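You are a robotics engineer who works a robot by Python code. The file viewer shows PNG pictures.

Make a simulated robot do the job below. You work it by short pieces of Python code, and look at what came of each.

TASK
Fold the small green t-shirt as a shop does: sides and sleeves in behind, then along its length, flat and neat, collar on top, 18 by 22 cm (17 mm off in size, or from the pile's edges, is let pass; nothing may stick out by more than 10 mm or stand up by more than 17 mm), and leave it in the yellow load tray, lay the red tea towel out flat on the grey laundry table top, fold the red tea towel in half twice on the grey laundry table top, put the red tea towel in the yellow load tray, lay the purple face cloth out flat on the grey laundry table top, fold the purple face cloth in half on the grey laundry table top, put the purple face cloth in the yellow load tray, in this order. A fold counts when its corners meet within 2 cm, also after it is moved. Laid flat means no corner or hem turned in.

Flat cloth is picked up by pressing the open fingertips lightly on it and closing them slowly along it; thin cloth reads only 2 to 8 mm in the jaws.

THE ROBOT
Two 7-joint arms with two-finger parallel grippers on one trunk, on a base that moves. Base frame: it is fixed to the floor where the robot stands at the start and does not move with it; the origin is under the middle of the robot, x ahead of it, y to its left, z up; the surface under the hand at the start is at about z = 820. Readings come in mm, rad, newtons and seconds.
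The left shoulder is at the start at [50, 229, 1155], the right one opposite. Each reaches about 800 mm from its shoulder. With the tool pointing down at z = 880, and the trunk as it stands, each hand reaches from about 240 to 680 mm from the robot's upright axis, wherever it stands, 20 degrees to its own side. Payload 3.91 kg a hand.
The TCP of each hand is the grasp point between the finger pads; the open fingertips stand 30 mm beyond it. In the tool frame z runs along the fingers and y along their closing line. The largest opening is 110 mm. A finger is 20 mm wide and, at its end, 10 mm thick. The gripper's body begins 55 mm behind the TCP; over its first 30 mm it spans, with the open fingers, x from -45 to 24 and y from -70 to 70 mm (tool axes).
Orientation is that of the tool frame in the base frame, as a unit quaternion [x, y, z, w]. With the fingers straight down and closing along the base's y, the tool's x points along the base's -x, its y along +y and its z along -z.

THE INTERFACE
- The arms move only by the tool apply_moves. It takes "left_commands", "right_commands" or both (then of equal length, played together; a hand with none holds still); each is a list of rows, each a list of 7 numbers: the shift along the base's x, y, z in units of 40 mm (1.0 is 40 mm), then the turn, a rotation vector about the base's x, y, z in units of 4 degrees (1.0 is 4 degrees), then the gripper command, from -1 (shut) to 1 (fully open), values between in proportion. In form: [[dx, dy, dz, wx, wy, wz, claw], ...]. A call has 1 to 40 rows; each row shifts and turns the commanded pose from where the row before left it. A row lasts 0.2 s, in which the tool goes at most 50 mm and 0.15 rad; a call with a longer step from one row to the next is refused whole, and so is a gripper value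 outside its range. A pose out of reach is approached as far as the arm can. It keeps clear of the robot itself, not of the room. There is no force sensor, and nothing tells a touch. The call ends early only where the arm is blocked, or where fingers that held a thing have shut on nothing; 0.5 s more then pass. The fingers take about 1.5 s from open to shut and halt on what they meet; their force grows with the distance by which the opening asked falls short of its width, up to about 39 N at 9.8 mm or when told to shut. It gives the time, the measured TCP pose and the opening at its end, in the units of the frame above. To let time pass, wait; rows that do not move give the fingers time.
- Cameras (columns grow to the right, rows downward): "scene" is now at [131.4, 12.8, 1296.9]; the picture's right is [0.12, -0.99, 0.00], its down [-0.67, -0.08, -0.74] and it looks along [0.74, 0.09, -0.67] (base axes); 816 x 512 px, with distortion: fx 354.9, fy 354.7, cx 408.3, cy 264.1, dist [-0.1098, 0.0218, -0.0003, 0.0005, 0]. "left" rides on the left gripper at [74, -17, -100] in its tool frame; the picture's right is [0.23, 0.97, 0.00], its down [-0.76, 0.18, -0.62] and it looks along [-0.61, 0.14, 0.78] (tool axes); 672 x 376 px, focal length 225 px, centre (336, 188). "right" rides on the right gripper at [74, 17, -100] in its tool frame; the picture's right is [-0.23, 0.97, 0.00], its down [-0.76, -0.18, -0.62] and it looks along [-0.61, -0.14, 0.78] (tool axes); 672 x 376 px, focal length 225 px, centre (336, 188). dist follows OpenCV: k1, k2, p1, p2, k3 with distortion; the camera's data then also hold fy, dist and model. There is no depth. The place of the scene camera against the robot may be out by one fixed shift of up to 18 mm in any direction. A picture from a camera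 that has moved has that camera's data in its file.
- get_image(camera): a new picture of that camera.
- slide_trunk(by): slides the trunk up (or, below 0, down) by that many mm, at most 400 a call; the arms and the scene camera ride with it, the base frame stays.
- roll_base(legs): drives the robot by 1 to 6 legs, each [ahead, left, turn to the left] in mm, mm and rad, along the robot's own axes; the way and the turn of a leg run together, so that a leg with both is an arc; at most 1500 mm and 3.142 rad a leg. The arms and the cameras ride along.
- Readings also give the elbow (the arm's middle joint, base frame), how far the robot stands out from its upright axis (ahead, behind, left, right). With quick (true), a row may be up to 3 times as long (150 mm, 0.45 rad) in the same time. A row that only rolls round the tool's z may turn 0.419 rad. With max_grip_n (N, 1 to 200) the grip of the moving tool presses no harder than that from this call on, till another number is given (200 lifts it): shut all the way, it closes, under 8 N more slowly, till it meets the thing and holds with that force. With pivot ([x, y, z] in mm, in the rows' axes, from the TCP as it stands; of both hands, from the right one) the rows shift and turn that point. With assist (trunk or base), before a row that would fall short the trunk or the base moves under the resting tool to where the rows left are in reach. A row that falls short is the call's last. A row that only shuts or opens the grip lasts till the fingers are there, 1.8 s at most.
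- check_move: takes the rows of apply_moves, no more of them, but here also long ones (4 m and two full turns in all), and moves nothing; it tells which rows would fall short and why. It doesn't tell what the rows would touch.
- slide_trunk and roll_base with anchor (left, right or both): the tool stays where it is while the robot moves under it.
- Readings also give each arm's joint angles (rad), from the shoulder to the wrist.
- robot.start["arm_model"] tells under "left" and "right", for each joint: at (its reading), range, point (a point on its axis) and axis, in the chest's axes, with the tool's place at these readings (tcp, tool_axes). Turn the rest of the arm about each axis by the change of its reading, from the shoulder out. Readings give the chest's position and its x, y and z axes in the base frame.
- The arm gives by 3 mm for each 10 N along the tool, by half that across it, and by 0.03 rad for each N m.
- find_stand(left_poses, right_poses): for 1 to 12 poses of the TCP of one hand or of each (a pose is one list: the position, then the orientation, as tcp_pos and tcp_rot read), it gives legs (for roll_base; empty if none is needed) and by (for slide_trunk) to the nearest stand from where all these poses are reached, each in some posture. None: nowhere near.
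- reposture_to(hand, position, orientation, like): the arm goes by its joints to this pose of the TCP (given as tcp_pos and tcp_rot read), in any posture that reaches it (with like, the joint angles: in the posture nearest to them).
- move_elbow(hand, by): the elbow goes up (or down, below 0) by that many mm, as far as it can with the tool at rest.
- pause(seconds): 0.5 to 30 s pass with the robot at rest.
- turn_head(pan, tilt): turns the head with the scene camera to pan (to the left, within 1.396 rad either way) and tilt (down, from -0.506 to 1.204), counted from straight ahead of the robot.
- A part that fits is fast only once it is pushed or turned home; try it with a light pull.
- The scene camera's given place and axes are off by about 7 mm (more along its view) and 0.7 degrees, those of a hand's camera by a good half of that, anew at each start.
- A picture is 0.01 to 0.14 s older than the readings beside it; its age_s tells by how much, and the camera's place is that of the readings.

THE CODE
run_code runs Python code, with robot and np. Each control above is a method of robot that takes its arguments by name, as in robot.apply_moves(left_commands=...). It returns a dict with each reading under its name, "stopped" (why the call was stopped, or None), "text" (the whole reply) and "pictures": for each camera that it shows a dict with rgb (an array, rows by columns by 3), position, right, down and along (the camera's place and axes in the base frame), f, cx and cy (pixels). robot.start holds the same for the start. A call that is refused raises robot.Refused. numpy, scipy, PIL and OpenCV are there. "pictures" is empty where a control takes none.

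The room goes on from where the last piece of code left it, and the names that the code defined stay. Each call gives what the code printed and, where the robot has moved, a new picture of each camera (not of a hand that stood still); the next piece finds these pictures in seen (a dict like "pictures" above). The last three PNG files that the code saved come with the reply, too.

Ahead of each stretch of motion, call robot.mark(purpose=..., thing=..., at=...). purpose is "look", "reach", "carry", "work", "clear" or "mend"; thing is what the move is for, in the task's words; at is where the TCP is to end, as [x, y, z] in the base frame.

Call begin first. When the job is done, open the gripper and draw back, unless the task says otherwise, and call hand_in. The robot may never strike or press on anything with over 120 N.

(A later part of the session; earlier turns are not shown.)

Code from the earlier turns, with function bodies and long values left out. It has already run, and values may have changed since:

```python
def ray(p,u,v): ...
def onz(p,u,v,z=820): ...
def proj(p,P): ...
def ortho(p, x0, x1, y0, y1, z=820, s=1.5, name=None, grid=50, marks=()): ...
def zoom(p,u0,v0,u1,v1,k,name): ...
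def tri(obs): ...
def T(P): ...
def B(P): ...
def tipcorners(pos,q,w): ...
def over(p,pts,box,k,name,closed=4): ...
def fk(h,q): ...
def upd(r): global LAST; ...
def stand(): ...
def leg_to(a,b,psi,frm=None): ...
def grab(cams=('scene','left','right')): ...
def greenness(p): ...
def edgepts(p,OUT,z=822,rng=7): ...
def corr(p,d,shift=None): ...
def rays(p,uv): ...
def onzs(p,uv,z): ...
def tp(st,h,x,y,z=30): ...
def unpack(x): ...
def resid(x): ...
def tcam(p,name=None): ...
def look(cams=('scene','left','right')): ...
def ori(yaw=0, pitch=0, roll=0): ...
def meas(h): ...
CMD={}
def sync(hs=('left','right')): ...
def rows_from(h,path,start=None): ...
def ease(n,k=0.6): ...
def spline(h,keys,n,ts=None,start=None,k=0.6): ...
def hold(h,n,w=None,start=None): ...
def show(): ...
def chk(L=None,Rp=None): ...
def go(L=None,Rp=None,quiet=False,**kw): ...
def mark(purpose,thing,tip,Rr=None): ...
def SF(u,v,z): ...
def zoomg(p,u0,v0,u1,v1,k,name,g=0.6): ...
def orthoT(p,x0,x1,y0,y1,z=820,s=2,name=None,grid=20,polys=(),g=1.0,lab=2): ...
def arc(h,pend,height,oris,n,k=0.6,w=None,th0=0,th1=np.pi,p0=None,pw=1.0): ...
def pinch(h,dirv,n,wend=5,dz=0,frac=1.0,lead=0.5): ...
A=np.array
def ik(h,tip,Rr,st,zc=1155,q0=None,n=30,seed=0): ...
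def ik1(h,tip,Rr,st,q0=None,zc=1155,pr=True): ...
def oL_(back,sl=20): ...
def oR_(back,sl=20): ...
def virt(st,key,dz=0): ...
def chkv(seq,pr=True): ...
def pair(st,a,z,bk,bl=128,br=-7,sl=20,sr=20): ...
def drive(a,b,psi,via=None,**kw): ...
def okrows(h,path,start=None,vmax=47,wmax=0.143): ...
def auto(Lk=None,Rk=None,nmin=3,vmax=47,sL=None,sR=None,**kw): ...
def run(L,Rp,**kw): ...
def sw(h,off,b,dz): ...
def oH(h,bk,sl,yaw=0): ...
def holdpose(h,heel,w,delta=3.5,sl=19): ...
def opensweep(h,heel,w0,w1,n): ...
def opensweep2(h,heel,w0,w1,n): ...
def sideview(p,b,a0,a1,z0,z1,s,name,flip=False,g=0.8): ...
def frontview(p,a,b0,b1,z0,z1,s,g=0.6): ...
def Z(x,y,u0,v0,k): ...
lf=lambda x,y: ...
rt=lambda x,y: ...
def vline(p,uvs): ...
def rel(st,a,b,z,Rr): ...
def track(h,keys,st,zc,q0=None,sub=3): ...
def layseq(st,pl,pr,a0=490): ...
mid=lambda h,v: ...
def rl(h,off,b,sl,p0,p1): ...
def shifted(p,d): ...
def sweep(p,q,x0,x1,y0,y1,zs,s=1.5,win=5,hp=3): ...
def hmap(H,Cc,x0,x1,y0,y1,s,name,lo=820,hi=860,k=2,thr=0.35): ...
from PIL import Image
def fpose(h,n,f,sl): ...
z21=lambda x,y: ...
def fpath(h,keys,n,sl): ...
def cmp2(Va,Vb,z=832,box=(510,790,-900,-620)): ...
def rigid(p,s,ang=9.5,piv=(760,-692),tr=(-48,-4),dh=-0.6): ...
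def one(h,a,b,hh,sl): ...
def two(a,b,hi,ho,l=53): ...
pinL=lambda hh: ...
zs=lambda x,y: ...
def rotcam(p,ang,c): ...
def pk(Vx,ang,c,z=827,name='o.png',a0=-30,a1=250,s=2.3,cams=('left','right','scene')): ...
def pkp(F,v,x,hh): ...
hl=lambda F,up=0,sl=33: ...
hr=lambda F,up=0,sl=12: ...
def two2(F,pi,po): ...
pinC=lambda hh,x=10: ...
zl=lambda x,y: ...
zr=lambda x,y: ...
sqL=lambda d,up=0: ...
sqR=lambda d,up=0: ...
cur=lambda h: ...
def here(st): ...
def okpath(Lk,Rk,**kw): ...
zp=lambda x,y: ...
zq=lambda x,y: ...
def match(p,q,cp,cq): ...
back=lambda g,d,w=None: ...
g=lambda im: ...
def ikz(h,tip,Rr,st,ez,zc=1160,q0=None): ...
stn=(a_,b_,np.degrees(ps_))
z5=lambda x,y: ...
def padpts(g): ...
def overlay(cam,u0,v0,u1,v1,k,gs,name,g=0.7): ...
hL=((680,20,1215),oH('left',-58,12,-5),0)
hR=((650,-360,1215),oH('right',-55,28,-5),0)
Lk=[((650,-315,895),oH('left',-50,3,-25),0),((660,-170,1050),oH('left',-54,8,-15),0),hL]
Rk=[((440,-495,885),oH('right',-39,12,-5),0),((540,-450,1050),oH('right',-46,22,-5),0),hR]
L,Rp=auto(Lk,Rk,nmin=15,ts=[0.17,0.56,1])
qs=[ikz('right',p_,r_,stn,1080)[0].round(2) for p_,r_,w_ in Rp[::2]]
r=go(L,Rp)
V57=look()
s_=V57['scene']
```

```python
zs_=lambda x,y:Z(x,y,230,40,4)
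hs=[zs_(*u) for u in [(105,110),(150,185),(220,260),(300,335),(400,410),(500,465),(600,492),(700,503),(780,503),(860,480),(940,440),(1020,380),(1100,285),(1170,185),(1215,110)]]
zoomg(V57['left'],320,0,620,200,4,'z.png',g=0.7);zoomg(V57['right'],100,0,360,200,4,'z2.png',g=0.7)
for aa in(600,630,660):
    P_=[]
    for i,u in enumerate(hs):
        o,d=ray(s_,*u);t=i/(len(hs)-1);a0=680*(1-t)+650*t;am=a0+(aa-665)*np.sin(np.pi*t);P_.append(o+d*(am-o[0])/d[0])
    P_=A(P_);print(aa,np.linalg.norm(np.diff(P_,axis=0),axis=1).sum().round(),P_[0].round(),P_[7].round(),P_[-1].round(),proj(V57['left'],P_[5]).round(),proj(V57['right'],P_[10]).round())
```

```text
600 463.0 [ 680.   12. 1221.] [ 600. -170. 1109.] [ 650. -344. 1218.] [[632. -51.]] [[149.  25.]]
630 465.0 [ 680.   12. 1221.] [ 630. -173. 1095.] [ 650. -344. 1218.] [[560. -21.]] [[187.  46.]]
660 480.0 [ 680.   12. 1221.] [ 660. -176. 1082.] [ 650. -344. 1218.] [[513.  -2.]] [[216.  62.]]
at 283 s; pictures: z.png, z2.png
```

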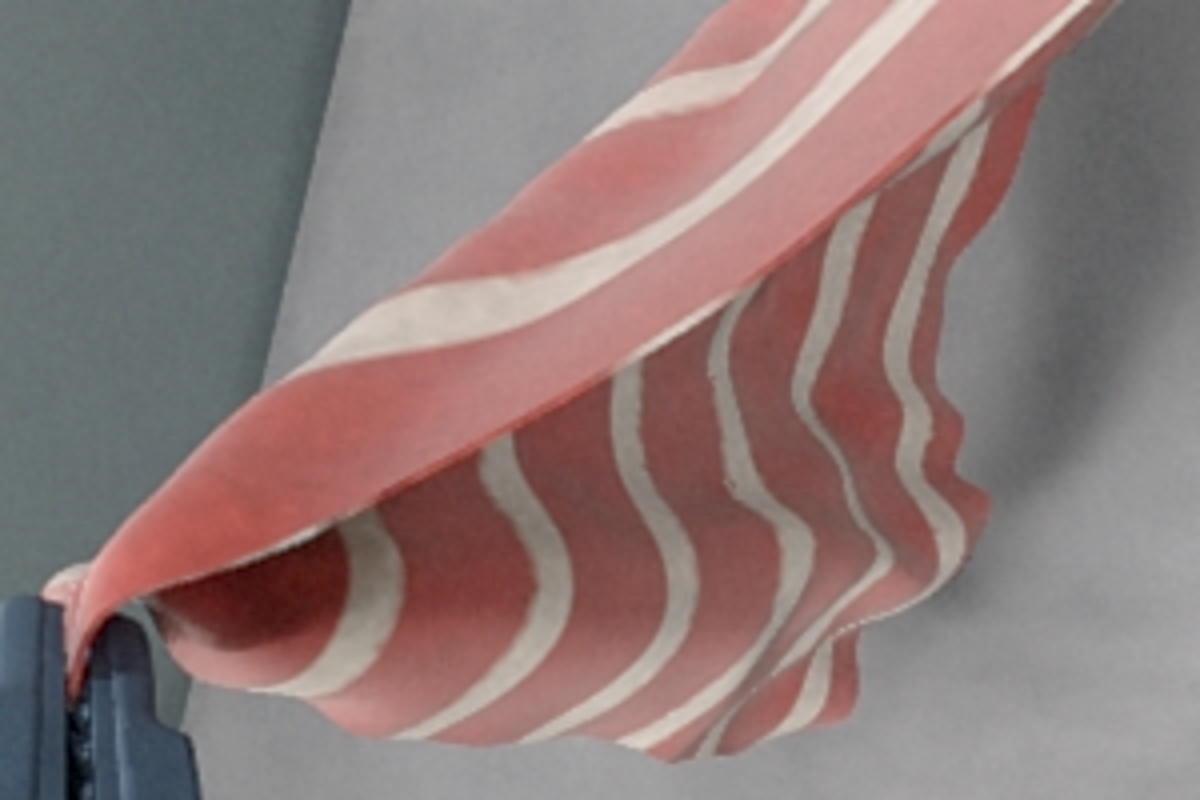

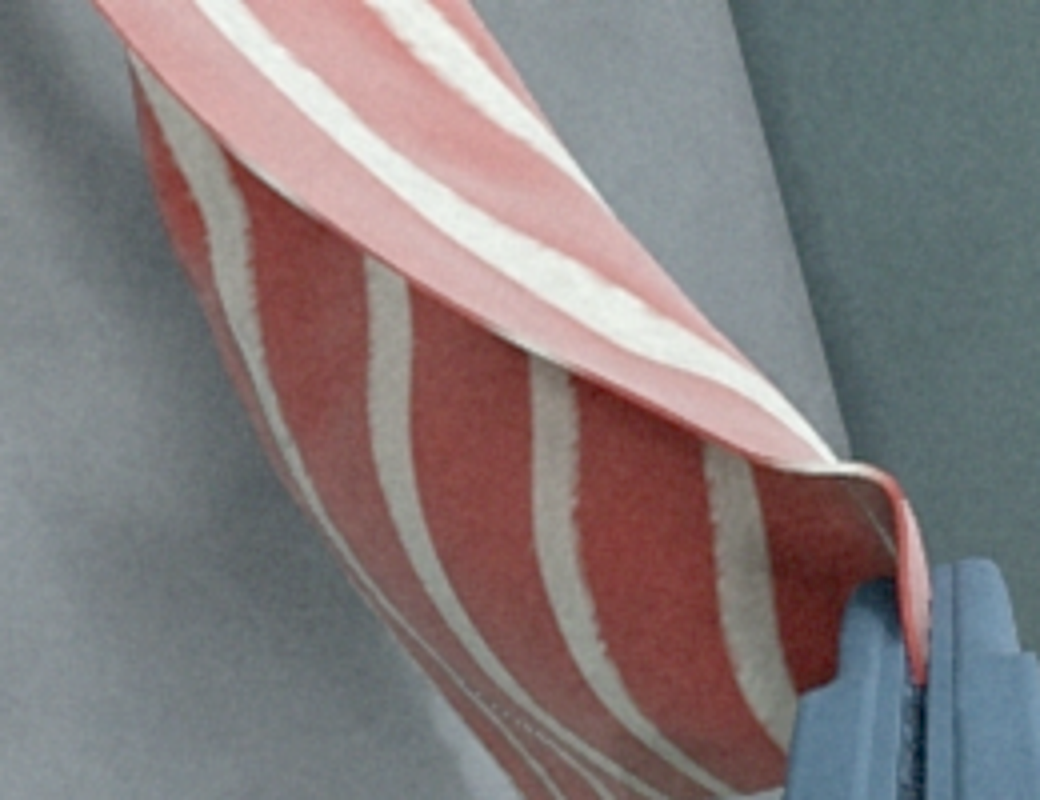

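```python
S2=(100,-130,0)
tL=((850,98,1200),oH('left',-62,14,0),0);tR=((850,-380,1200),oH('right',-62,30,0),0)
eL=((462,100,832),oH('left',-42,18,0),0);eR=((458,-382,832),oH('right',-42,26,0),0)
mL=((640,99,975),oH('left',-52,16,0),0);mR=((640,-381,975),oH('right',-52,28,0),0)
t=chkv([(S2,tL,tR),(S2,mL,mR),(S2,eL,eR)])
for h,k in(('left',eL),('right',eR)):
    print(h,[(ikz(h,k[0],k[1],S2,ez)[0].round(2).tolist(),int(ikz(h,k[0],k[1],S2,ez)[1][3][0])) for ez in(1040,1140)])
```

```text
every row is in reach
left [([-0.41, 1.18, -0.25, 2.42, -2.75, 0.75, -0.61], 119), ([1.46, 1.41, -2.29, 2.42, -3.16, 0.65, 0.12], 212)]
right [([-0.69, 1.1, 0.12, 2.32, -2.25, 0.57, -1.14], 77), ([2.32, 1.6, -3.11, 2.32, -2.95, 0.31, -0.19], 157)]
at 283 s; pictures: scene
```

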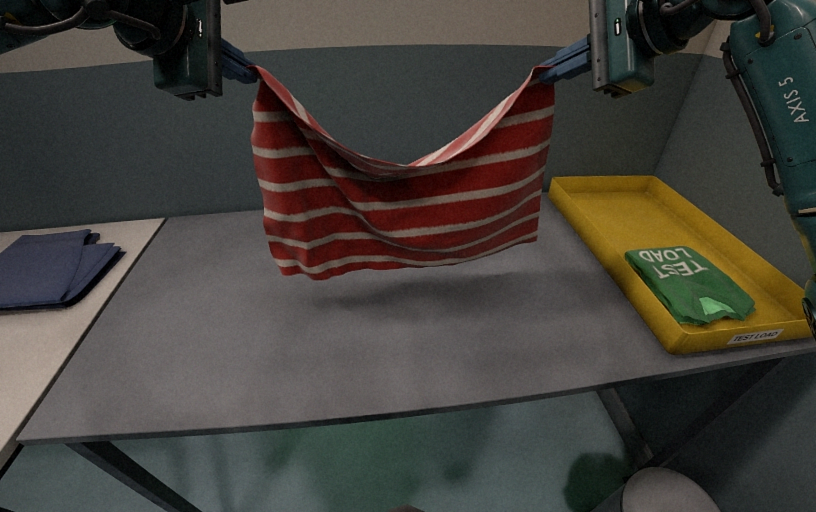

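```python
eL=((472,101,832),oH('left',-37,24,0),0);eR=((468,-381,832),oH('right',-38,28,0),0)
for h,k in(('left',eL),('right',eR)):
    print(h,[(ikz(h,k[0],k[1],S2,ez)[0].round(2).tolist(),int(ikz(h,k[0],k[1],S2,ez)[1][3][0])) for ez in(1000,1050,1100)])
mark('carry','red tea towel',tR[0],tR[1])
drive(*S2)
print(CMD['left'][0],CMD['right'][0])
CMD['left'][2]=0;CMD['right'][2]=0
L,Rp=auto([tL],[tR],nmin=7)
run(L,Rp)
V58=look()
```

```text
left [([-0.4, 1.01, -0.06, 2.33, -2.3, 0.84, -1.05], 103), ([-0.33, 1.22, -0.23, 2.33, -2.38, 0.68, -0.83], 132), ([3.18, 1.73, -3.83, 2.33, -2.54, 0.54, -0.54], 167)]
right [([-0.53, 0.97, 0.12, 2.27, -2.06, 0.79, -1.33], 78), ([-0.57, 1.18, 0.04, 2.27, -2.1, 0.59, -1.16], 103), ([-0.56, 1.39, -0.08, 2.27, -2.22, 0.41, -0.91], 136)]
left tip [ 709.    99.2 1214.5] err [0. 0. 0.] rot err 0.0 w 1.9 elbow [ 329.  340. 1236.] q [1.96, 0.97, -1.53, 1.81, -1.97, 1.1, -0.63]
right tip [ 745.4 -280.2 1215. ] err [0. 0. 0.] rot err 0.0 w 1.9 elbow [ 419. -514. 1115.] q [1.34, 0.55, -0.59, 1.49, -1.97, 1.35, -1.24]
t 284.6 stand [101.992, -130.485, -0.005] chest z 1161.1
[ 709.    99.2 1214.5] [ 745.4 -280.2 1215. ]
every row is in reach
left tip [ 849.7   98.1 1200.4] err [-0.3  0.1  0.4] rot err 0.4 w 1.9 elbow [ 400.  273. 1215.] q [1.8, 0.67, -1.49, 1.16, -1.79, 0.79, -1.12]
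right tip [ 849.3 -379.7 1199.3] err [-0.7  0.3 -0.7] rot err 0.3 w 1.9 elbow [ 429. -502. 1126.] q [1.4, 0.5, -0.52, 0.96, -1.9, 1.13, -1.74]
t 287.6 stand [102.279, -130.617, -0.003] chest z 1154.7
at 289 s; pictures: scene, right, left
```

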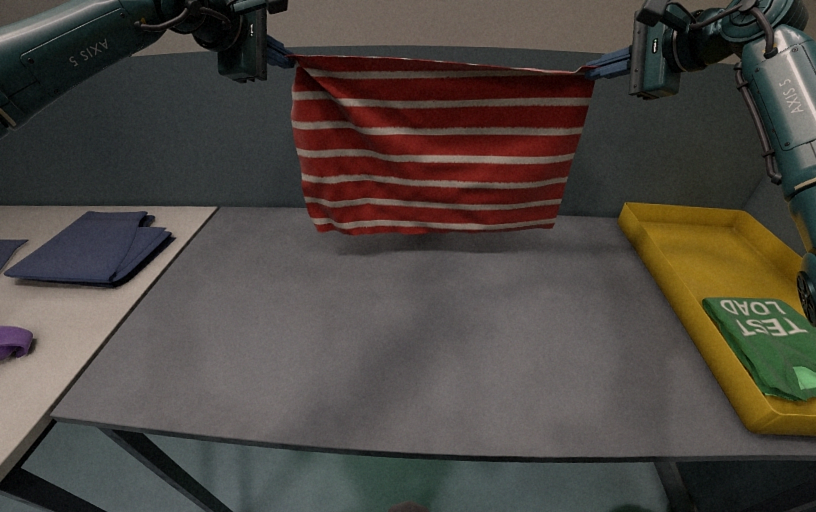

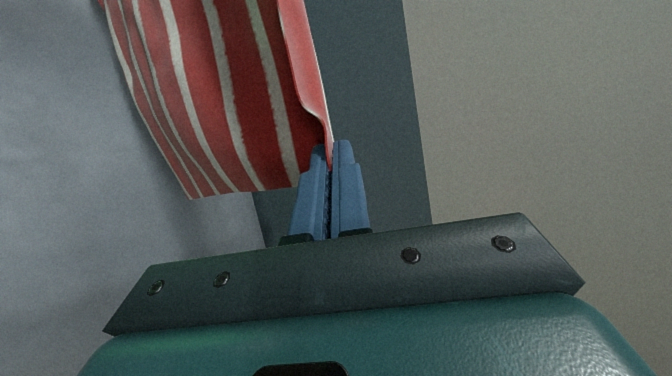

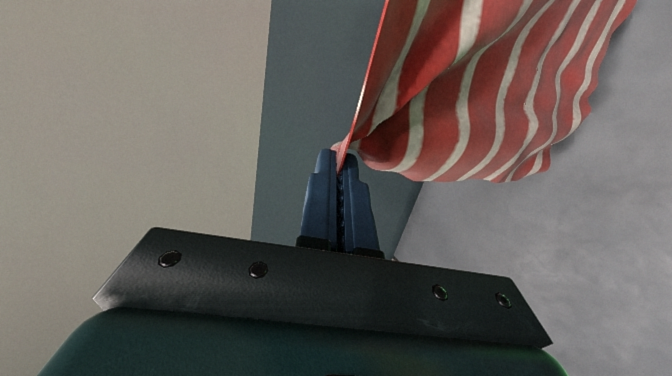

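```python
zoomg(V58['scene'],265,35,445,255,5,'z.png',g=0.6)
zoomg(V58['left'],310,40,630,220,4,'z2.png',g=0.7)
```

```text
at 289 s; pictures: z.png, z2.png
```

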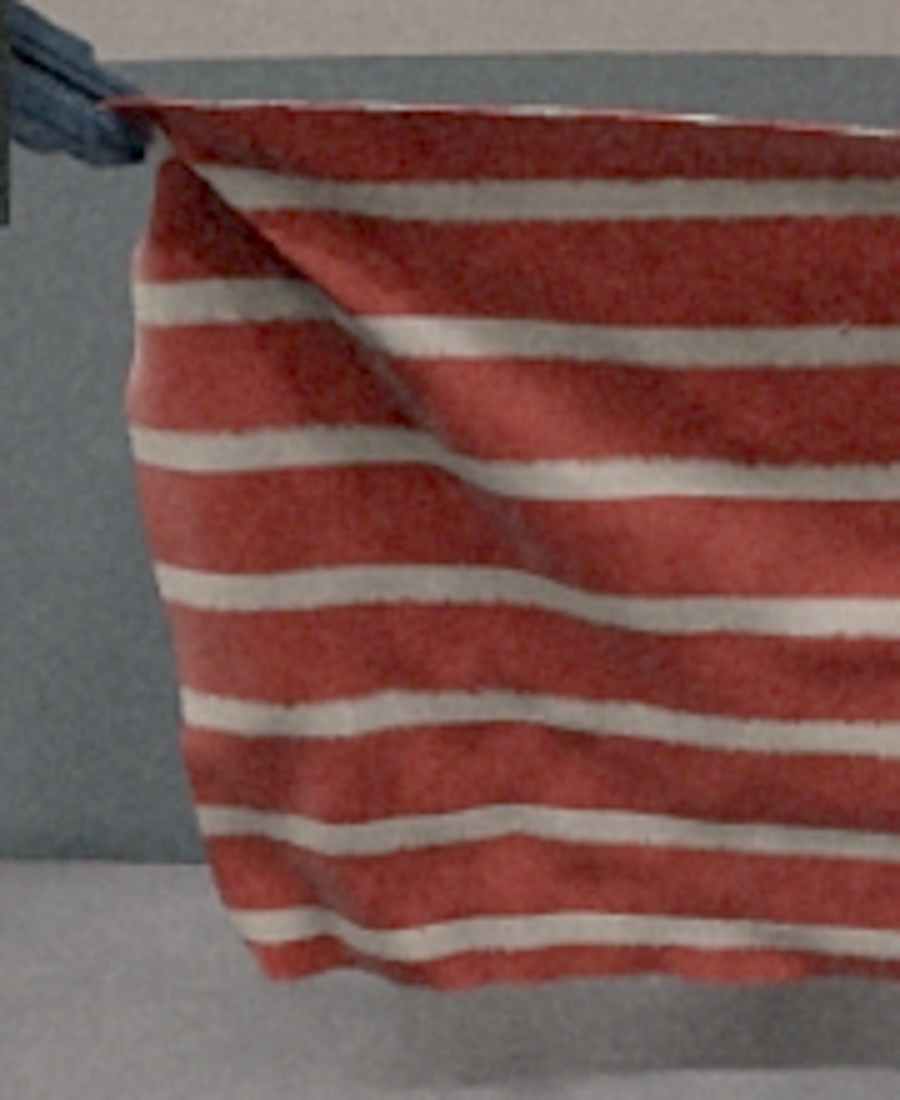

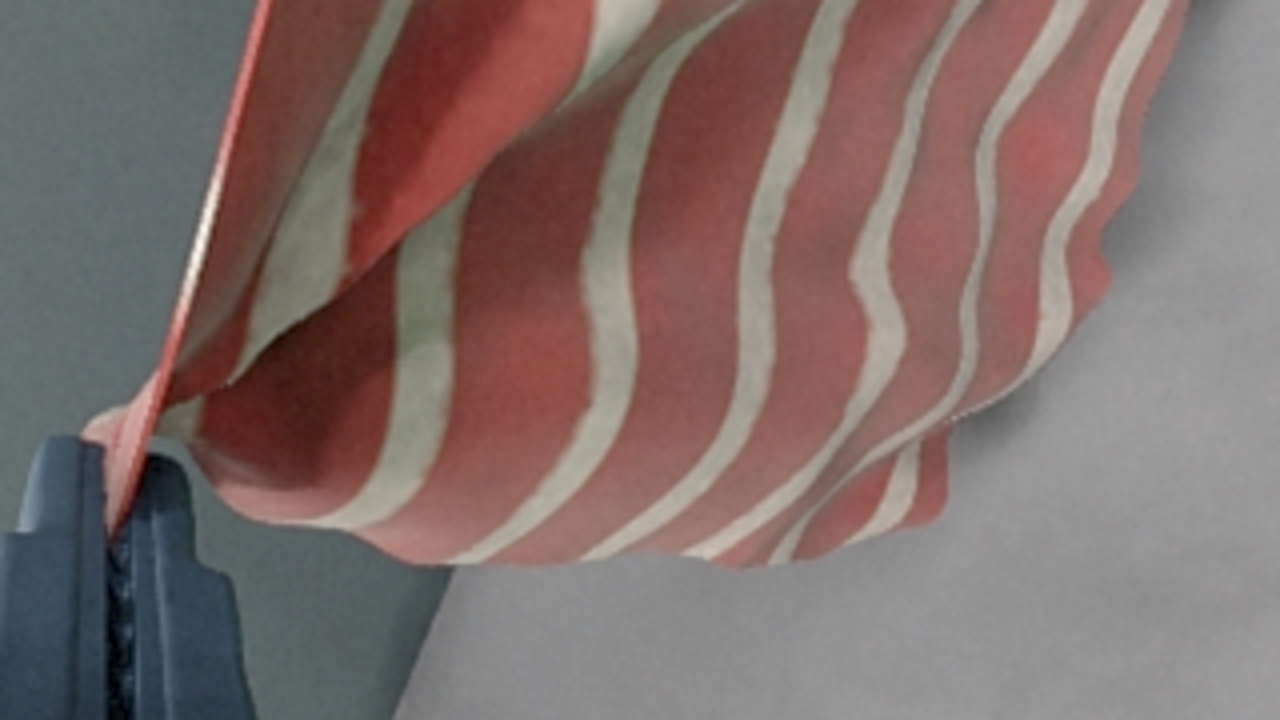

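```python
mark('carry','red tea towel',eR[0],eR[1])
def lay(b,o):
    return [((815,b,1148),o[0],0),((700,b,1030),o[1],0),((580,b,905),o[2],0),((520,b,848),o[3],0)]
Lk=lay(98,[oH('left',-60,13,0),oH('left',-52,14,0),oH('left',-44,19,0),oH('left',-40,22,0)])+[((472,98,832),oH('left',-37,24,0),0)]
Rk=lay(-379,[oH('right',-60,30,0),oH('right',-52,30,0),oH('right',-45,29,0),oH('right',-41,28,0)])+[((468,-379,832),oH('right',-38,28,0),0)]
L,Rp=auto(Lk,Rk,nmin=19,k=0.5)
print(len(L));run(L,Rp)
V59=look()
orthoT(V59['scene'],400,900,-480,220,z=821,s=1.8,name='o.png',g=0.7)
```

```text
19
every row is in reach
left tip [472.3  98.4 831.8] err [ 0.3  0.4 -0.2] rot err 0.0 w 1.9 elbow [ 192.  402. 1130.] q [1.1, 1.48, -1.8, 2.35, -2.69, 0.47, -0.3]
right tip [ 468.6 -377.9  834.8] err [0.6 1.1 2.8] rot err 0.7 w 1.9 elbow [ 126. -663. 1079.] q [-0.59, 1.32, -0.0, 2.31, -2.2, 0.48, -0.97]
t 293.0 stand [102.379, -130.628, -0.003] chest z 1154.9
at 293 s; pictures: scene, right, left, o.png
```

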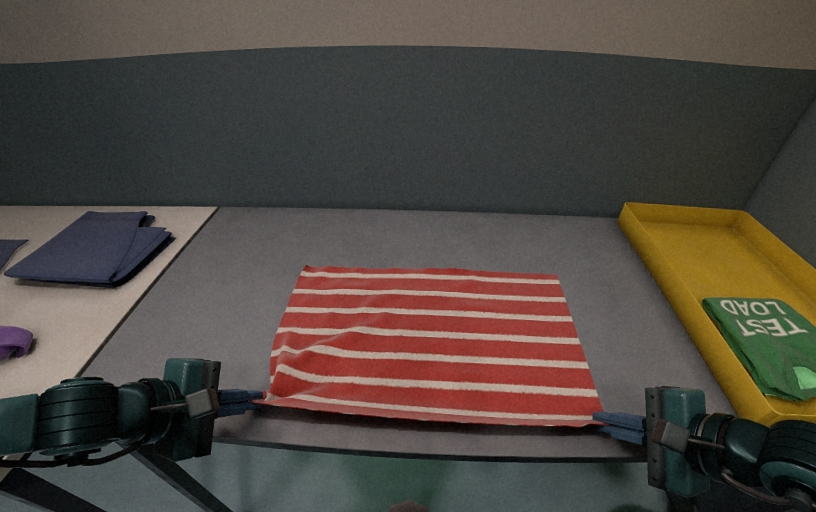

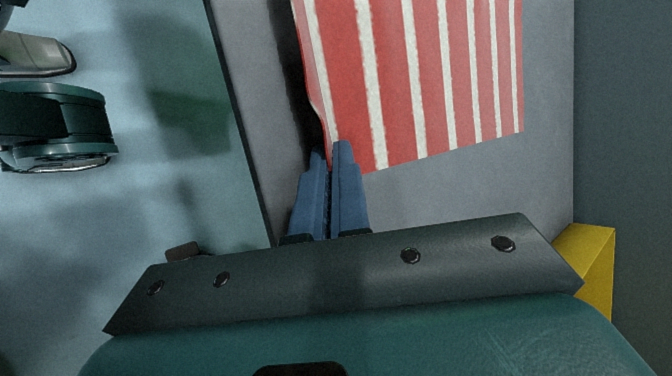

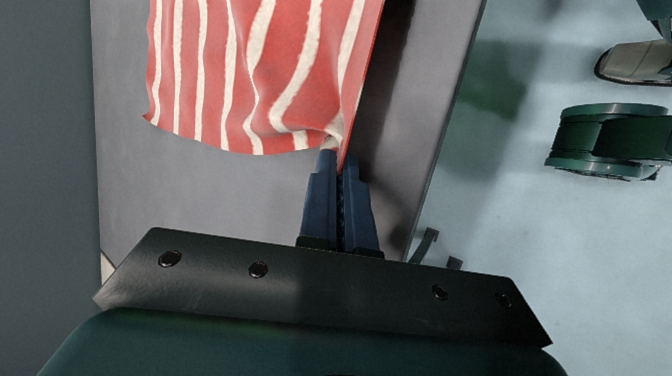

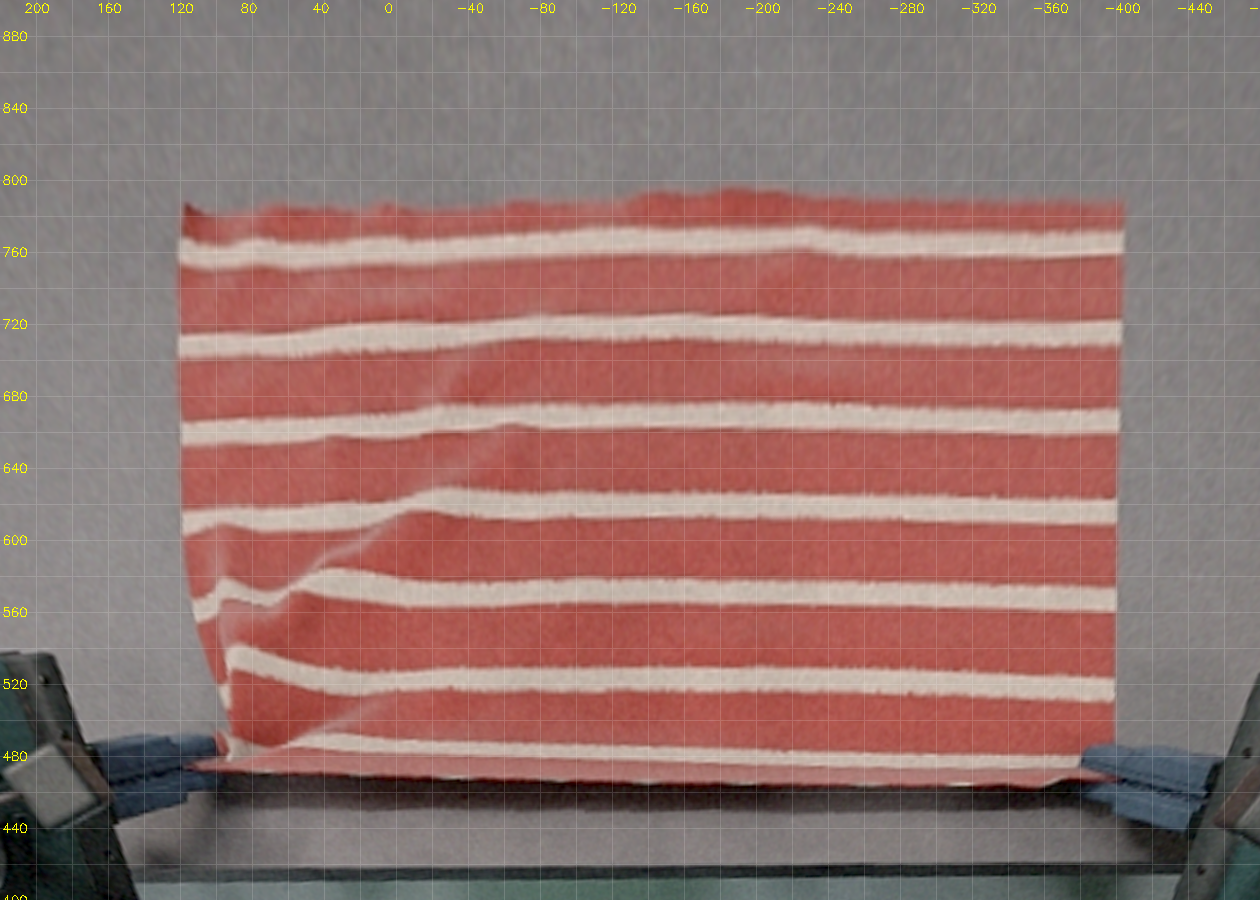

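```python
zoomg(V59['left'],230,80,400,200,7,'z.png',g=0.8)
zoomg(V59['scene'],225,330,345,430,9,'z2.png',g=0.7)
```

```text
at 293 s; pictures: z.png, z2.png
```

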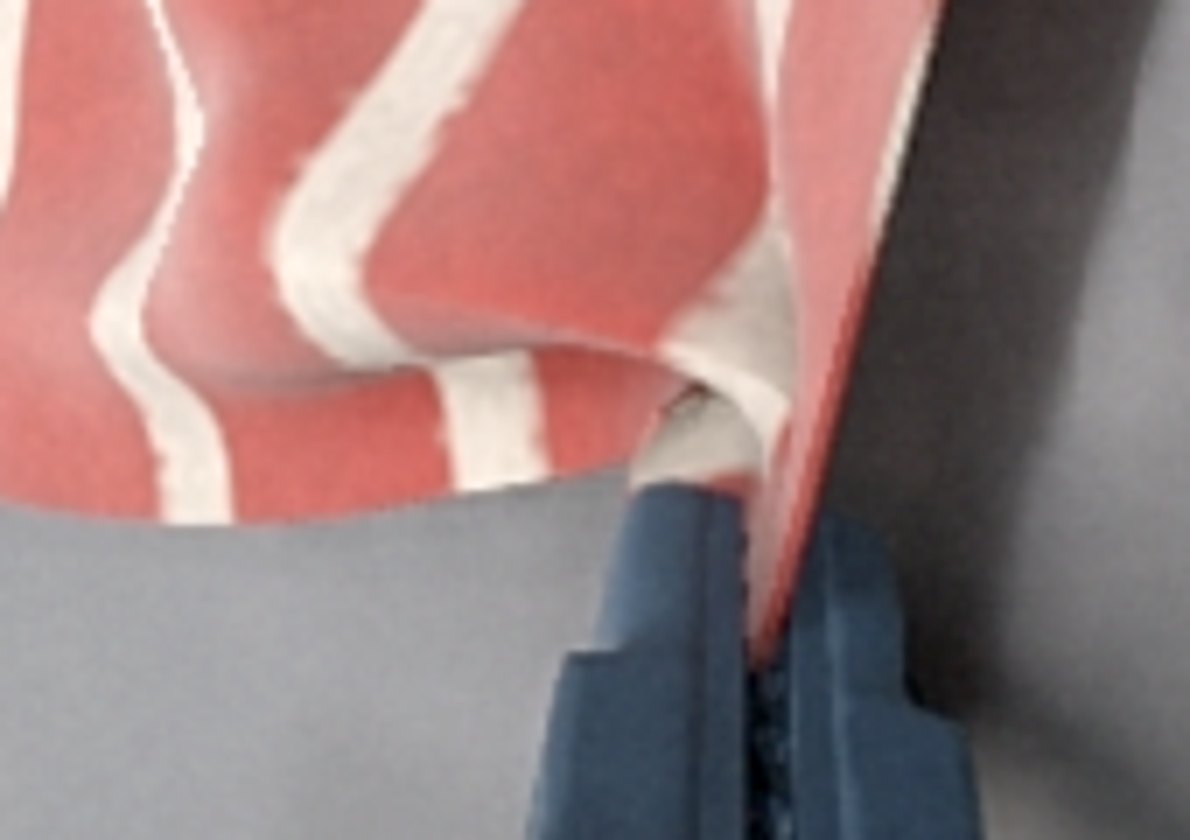

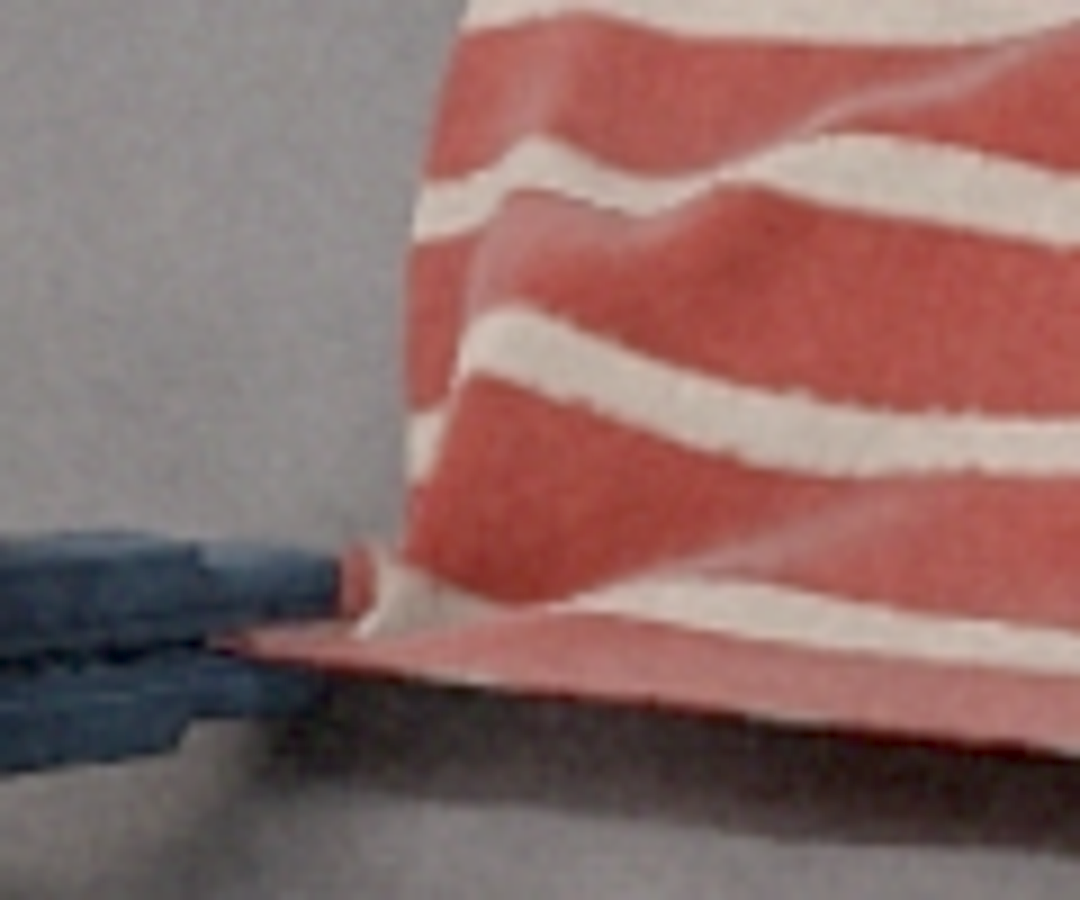

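```python
mark('carry','red tea towel',(470,101,830),oH('left',-20,-14,0))
L,Rp=auto([((470,101,829),oH('left',-20,-14,0),0)],[((466,-379,831),oH('right',-32,28,0),0)],nmin=5)
print([ikz('left',p_,r_,S2,1100)[0].round(2).tolist() for p_,r_,w_ in L[::2]])
run(L,Rp)
V60=look()
zoomg(V60['left'],200,60,420,220,6,'z.png',g=0.8)
zoomg(V60['scene'],225,330,345,430,9,'z2.png',g=0.7)
```

```text
[[0.32, 1.41, -0.96, 2.36, -2.59, 0.65, -0.45], [0.95, 1.29, -1.53, 2.4, -2.59, 1.02, -0.27], [1.22, 1.08, -1.75, 2.37, -2.48, 1.39, -0.12], [1.29, 0.93, -1.8, 2.31, -2.37, 1.58, -0.04]]
every row is in reach
left tip [469.9 101.4 829.3] err [-0.1  0.4  0.3] rot err 0.3 w 1.9 elbow [ 341.  336. 1096.] q [1.29, 0.95, -1.78, 2.33, -2.37, 1.59, -0.05]
right tip [ 466.4 -378.4  833.6] err [0.4 0.6 2.6] rot err 0.8 w 1.9 elbow [ 142. -665. 1089.] q [-0.45, 1.37, -0.1, 2.29, -2.05, 0.56, -0.99]
t 295.0 stand [102.279, -130.617, -0.003] chest z 1154.9
at 295 s; pictures: scene, right, left, z.png, z2.png
```

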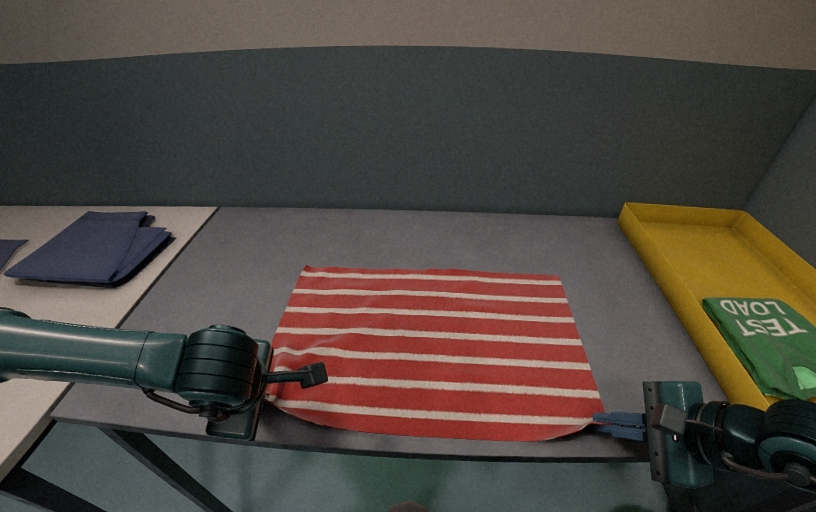

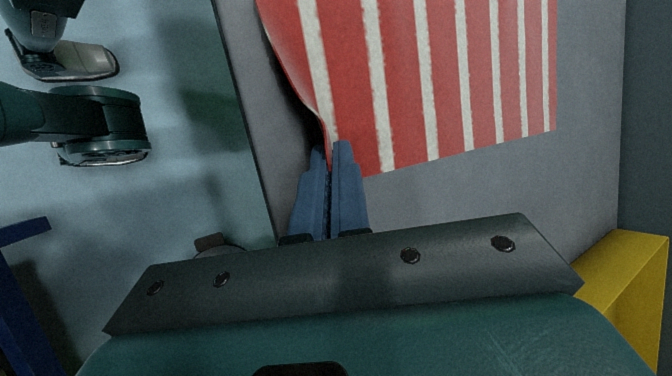

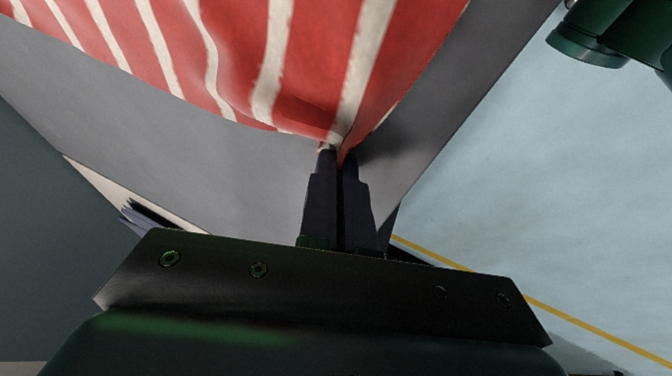

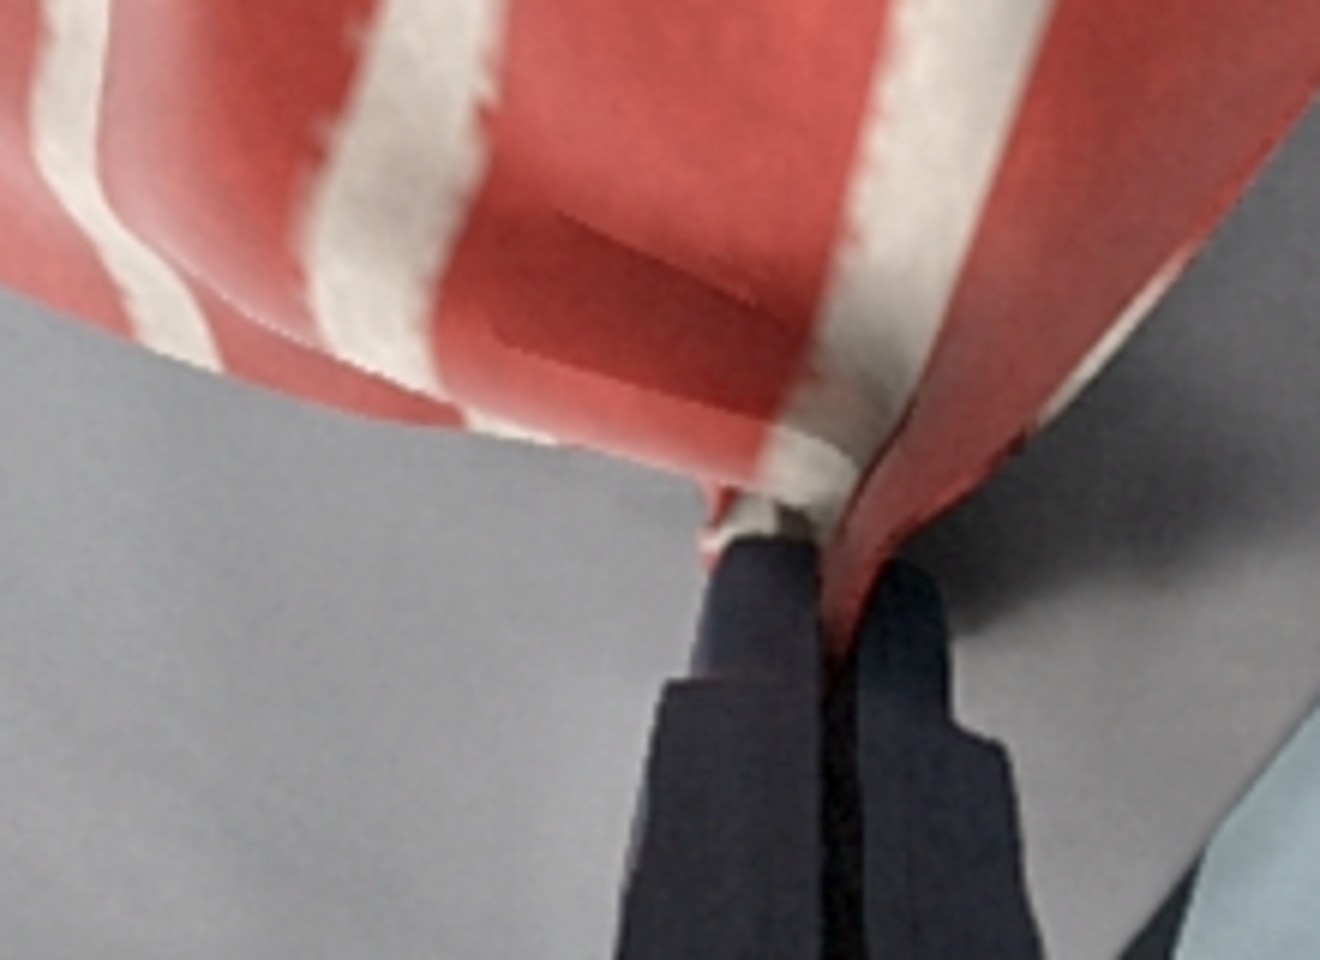

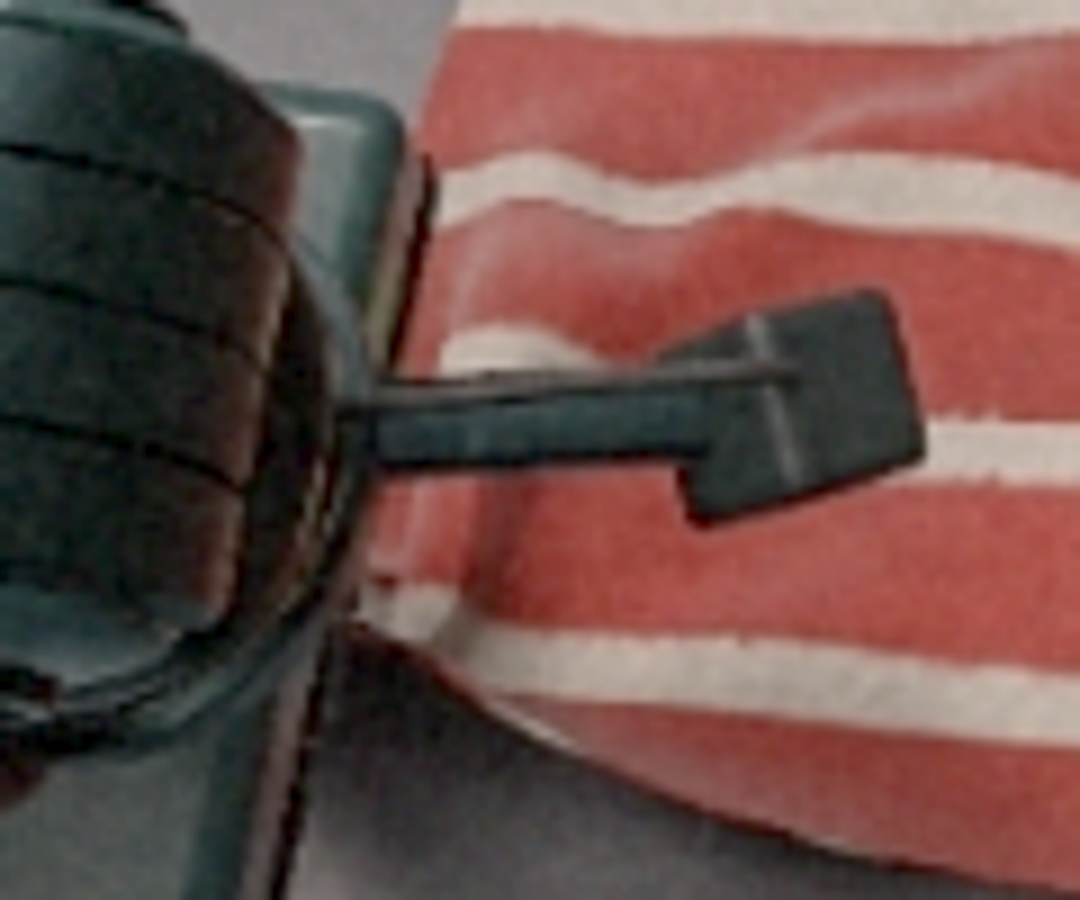

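```python
mark('clear','red tea towel',(455,125,890))
RL,RR=CMD['left'][1],CMD['right'][1]
L=[((468,107,829),RL,0),((466,112,829),RL,0),((466,112,831),RL,14),((464,113,834),RL,26),((460,116,840),RL,30)]
Rp=[((465,-379,831),RR,0),((464,-379,831),RR,0),((464,-380,834),RR,12),((461,-383,838),RR,22),((456,-388,844),RR,26)]
L2,R2=auto([((455,128,895),oH('left',-10,8,0),30)],[((450,-405,900),oH('right',-15,20,0),30)],nmin=5,sL=L[-1],sR=Rp[-1])
run([(A(p_,float),r_,w_) for p_,r_,w_ in L]+L2,[(A(p_,float),r_,w_) for p_,r_,w_ in Rp]+R2)
V61=look()
zoomg(V61['left'],170,20,450,200,5,'z.png',g=0.8)
orthoT(V61['scene'],400,900,-480,220,z=821,s=1.8,name='o.png',g=0.7)
```

```text
every row is in reach
left tip [455.2 128.6 895.6] err [0.2 0.6 0.6] rot err 0.3 w 29.6 elbow [ 234.  395. 1143.] q [1.42, 1.37, -1.59, 2.34, -1.78, 1.25, -0.59]
right tip [ 449.1 -405.4  900.5] err [-0.9 -0.4  0.5] rot err 0.2 w 29.0 elbow [ 169. -673. 1148.] q [-0.68, 1.56, 0.46, 2.34, -1.64, 1.0, -0.89]
t 297.5 stand [102.279, -130.617, -0.003] chest z 1155.6
at 297 s; pictures: scene, right, left, z.png, o.png
```

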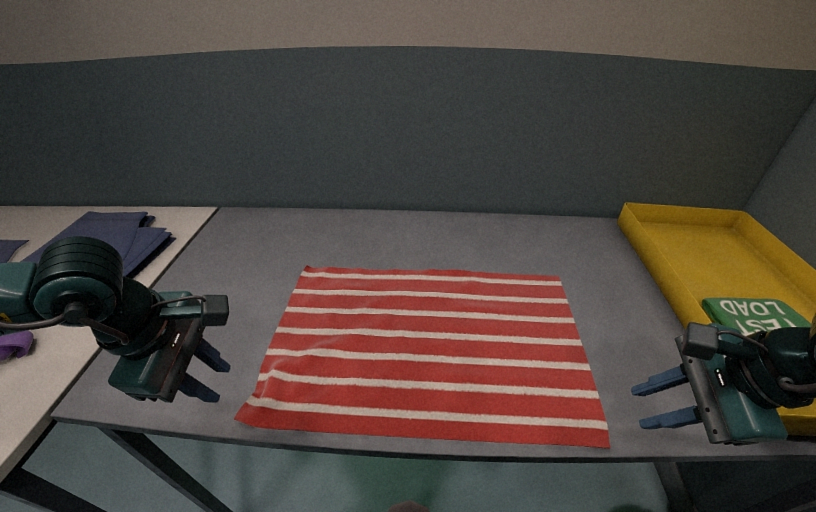

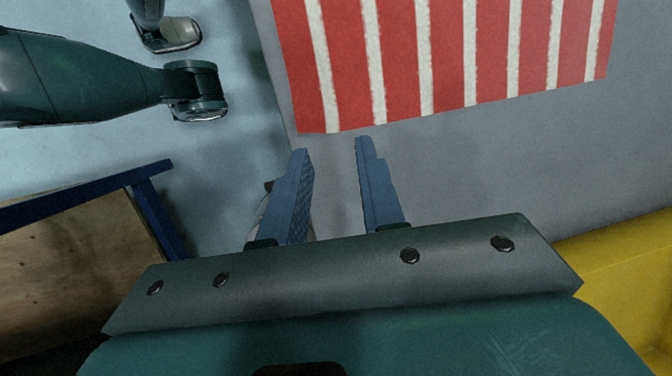

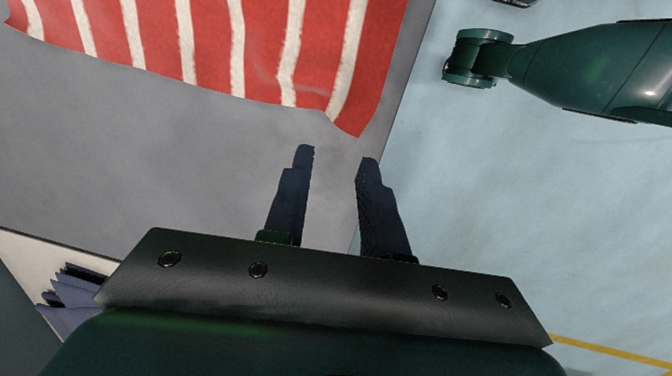

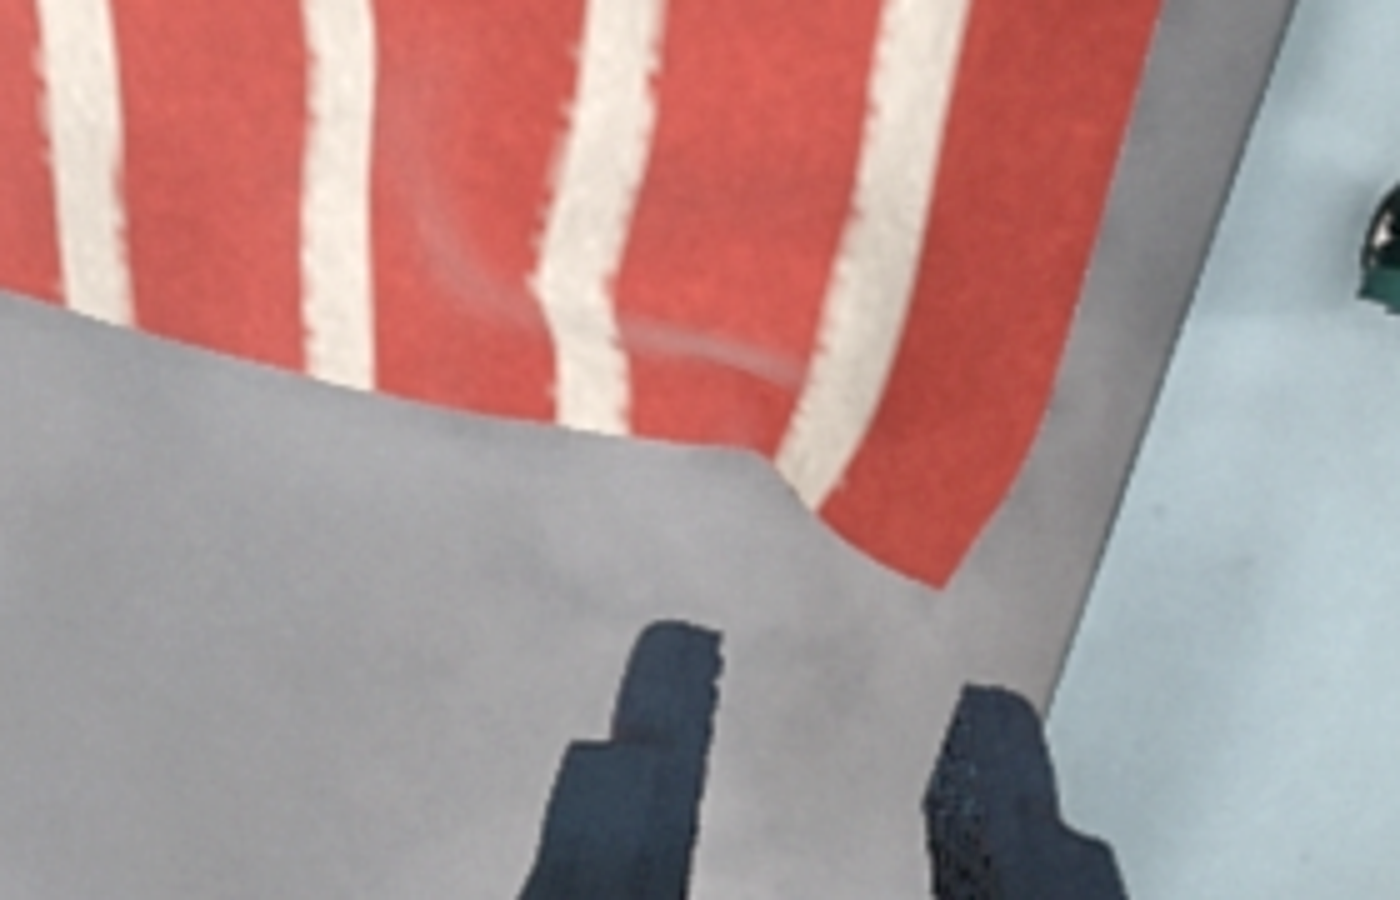

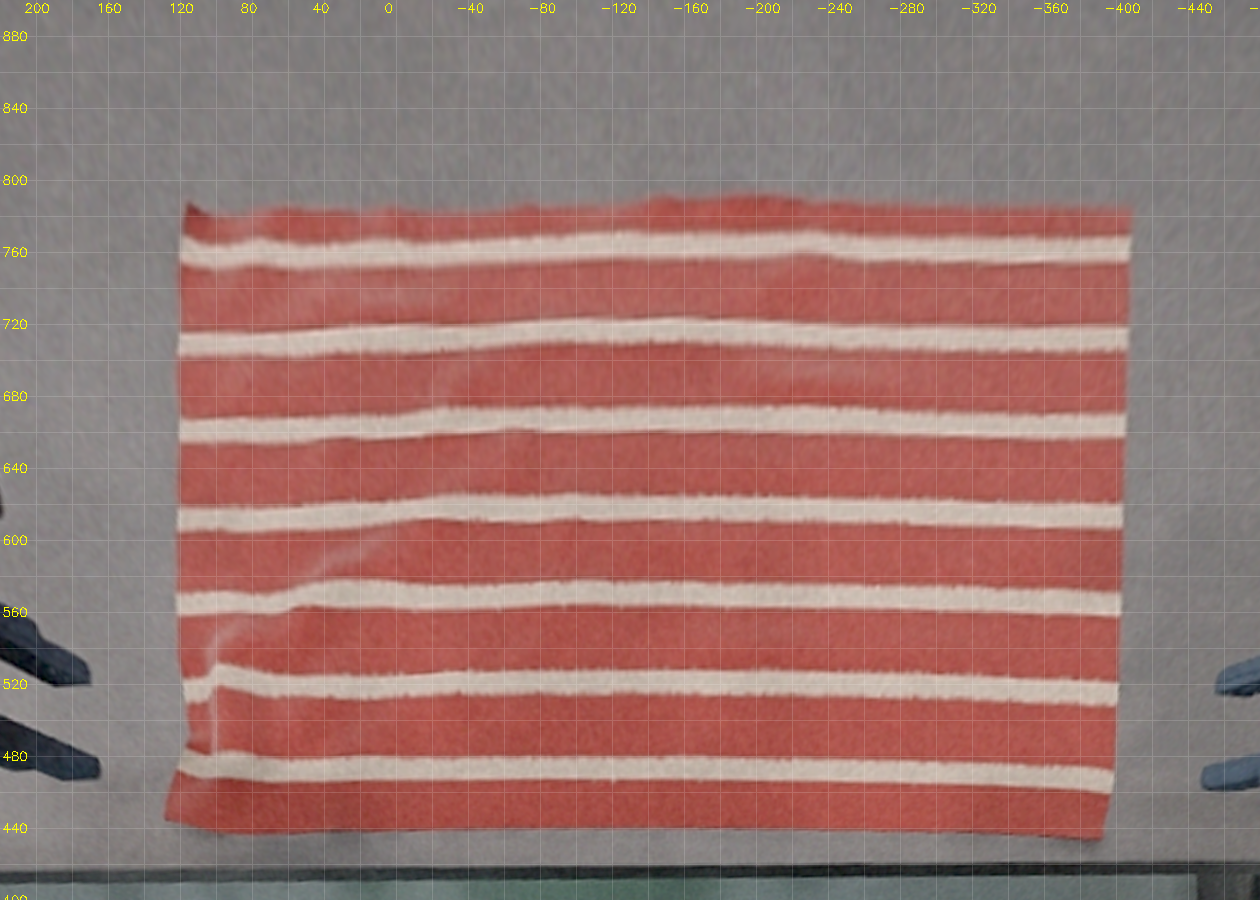

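```python
zoomg(V61['scene'],220,340,330,435,10,'z2.png',g=0.7)
l_=V61['left'];s_=V61['scene'];r_=V61['right']
def so(a,b): return proj(s_,[a,b,821])[0]
zl=lambda x,y:Z(x,y,170,20,5)
for nm,ab,uv in [('NL',(444,128.5),zl(942,590)),('kink',(487,116),zl(757,452)),('ridge',(532,101),zl(533,285)),('ridge1',(480,102),zl(803,385)),('s3 edge',(571,121),zl(303,373)),('s2 edge',(525,118),zl(557,428)),('FL',(788,116),(6,24))]:
    X,e=tri([(s_,*so(*ab)),(l_,*uv)]);print(nm,X.round(1),np.round(e,1).tolist())
for nm,ab,uv in [('NR',(433,-392),(297,132)),('FR',(786,-409),(606,78))]:
    X,e=tri([(s_,*so(*ab)),(r_,*uv)]);print(nm,X.round(1),np.round(e,1).tolist(),onz(r_,*uv,821).round(1))
Image.fromarray(np.hstack([orthoT(l_,400,820,20,180,z=821,s=2.5,g=0.8,grid=10),orthoT(r_,400,820,-450,-290,z=821,s=2.5,g=0.8,grid=10)])).save('o.png')
```

```text
NL [444.5 128.7 820.2] [[0.2, -0.0], [0.1, 0.3]]
kink [482.1 111.  830.3] [[0.1, -0.1], [0.1, 0.2]]
ridge [522.1  93.5 836.4] [[-0.1, 0.1], [-0.2, -0.2]]
ridge1 [477.1  99.  826.8] [[0.1, -0.1], [0.1, 0.2]]
s3 edge [569.3 120.3 822.6] [[-0.2, 0.3], [-0.6, -0.3]]
s2 edge [519.9 115.7 827.4] [[-0.9, 0.6], [-1.2, -1.5]]
FL [784.1 113.8 823. ] [[0.3, 0.5], [-1.5, 0.6]]
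NR [ 431.6 -389.9  824.6] [[-0.1, -0.1], [-0.1, 0.1]] [ 431.8 -390.   821. ]
FR [ 784.4 -408.2  822.3] [[-0.0, 0.0], [0.0, 0.0]] [ 786.5 -408.4  821. ]
at 297 s; pictures: z2.png, o.png
```

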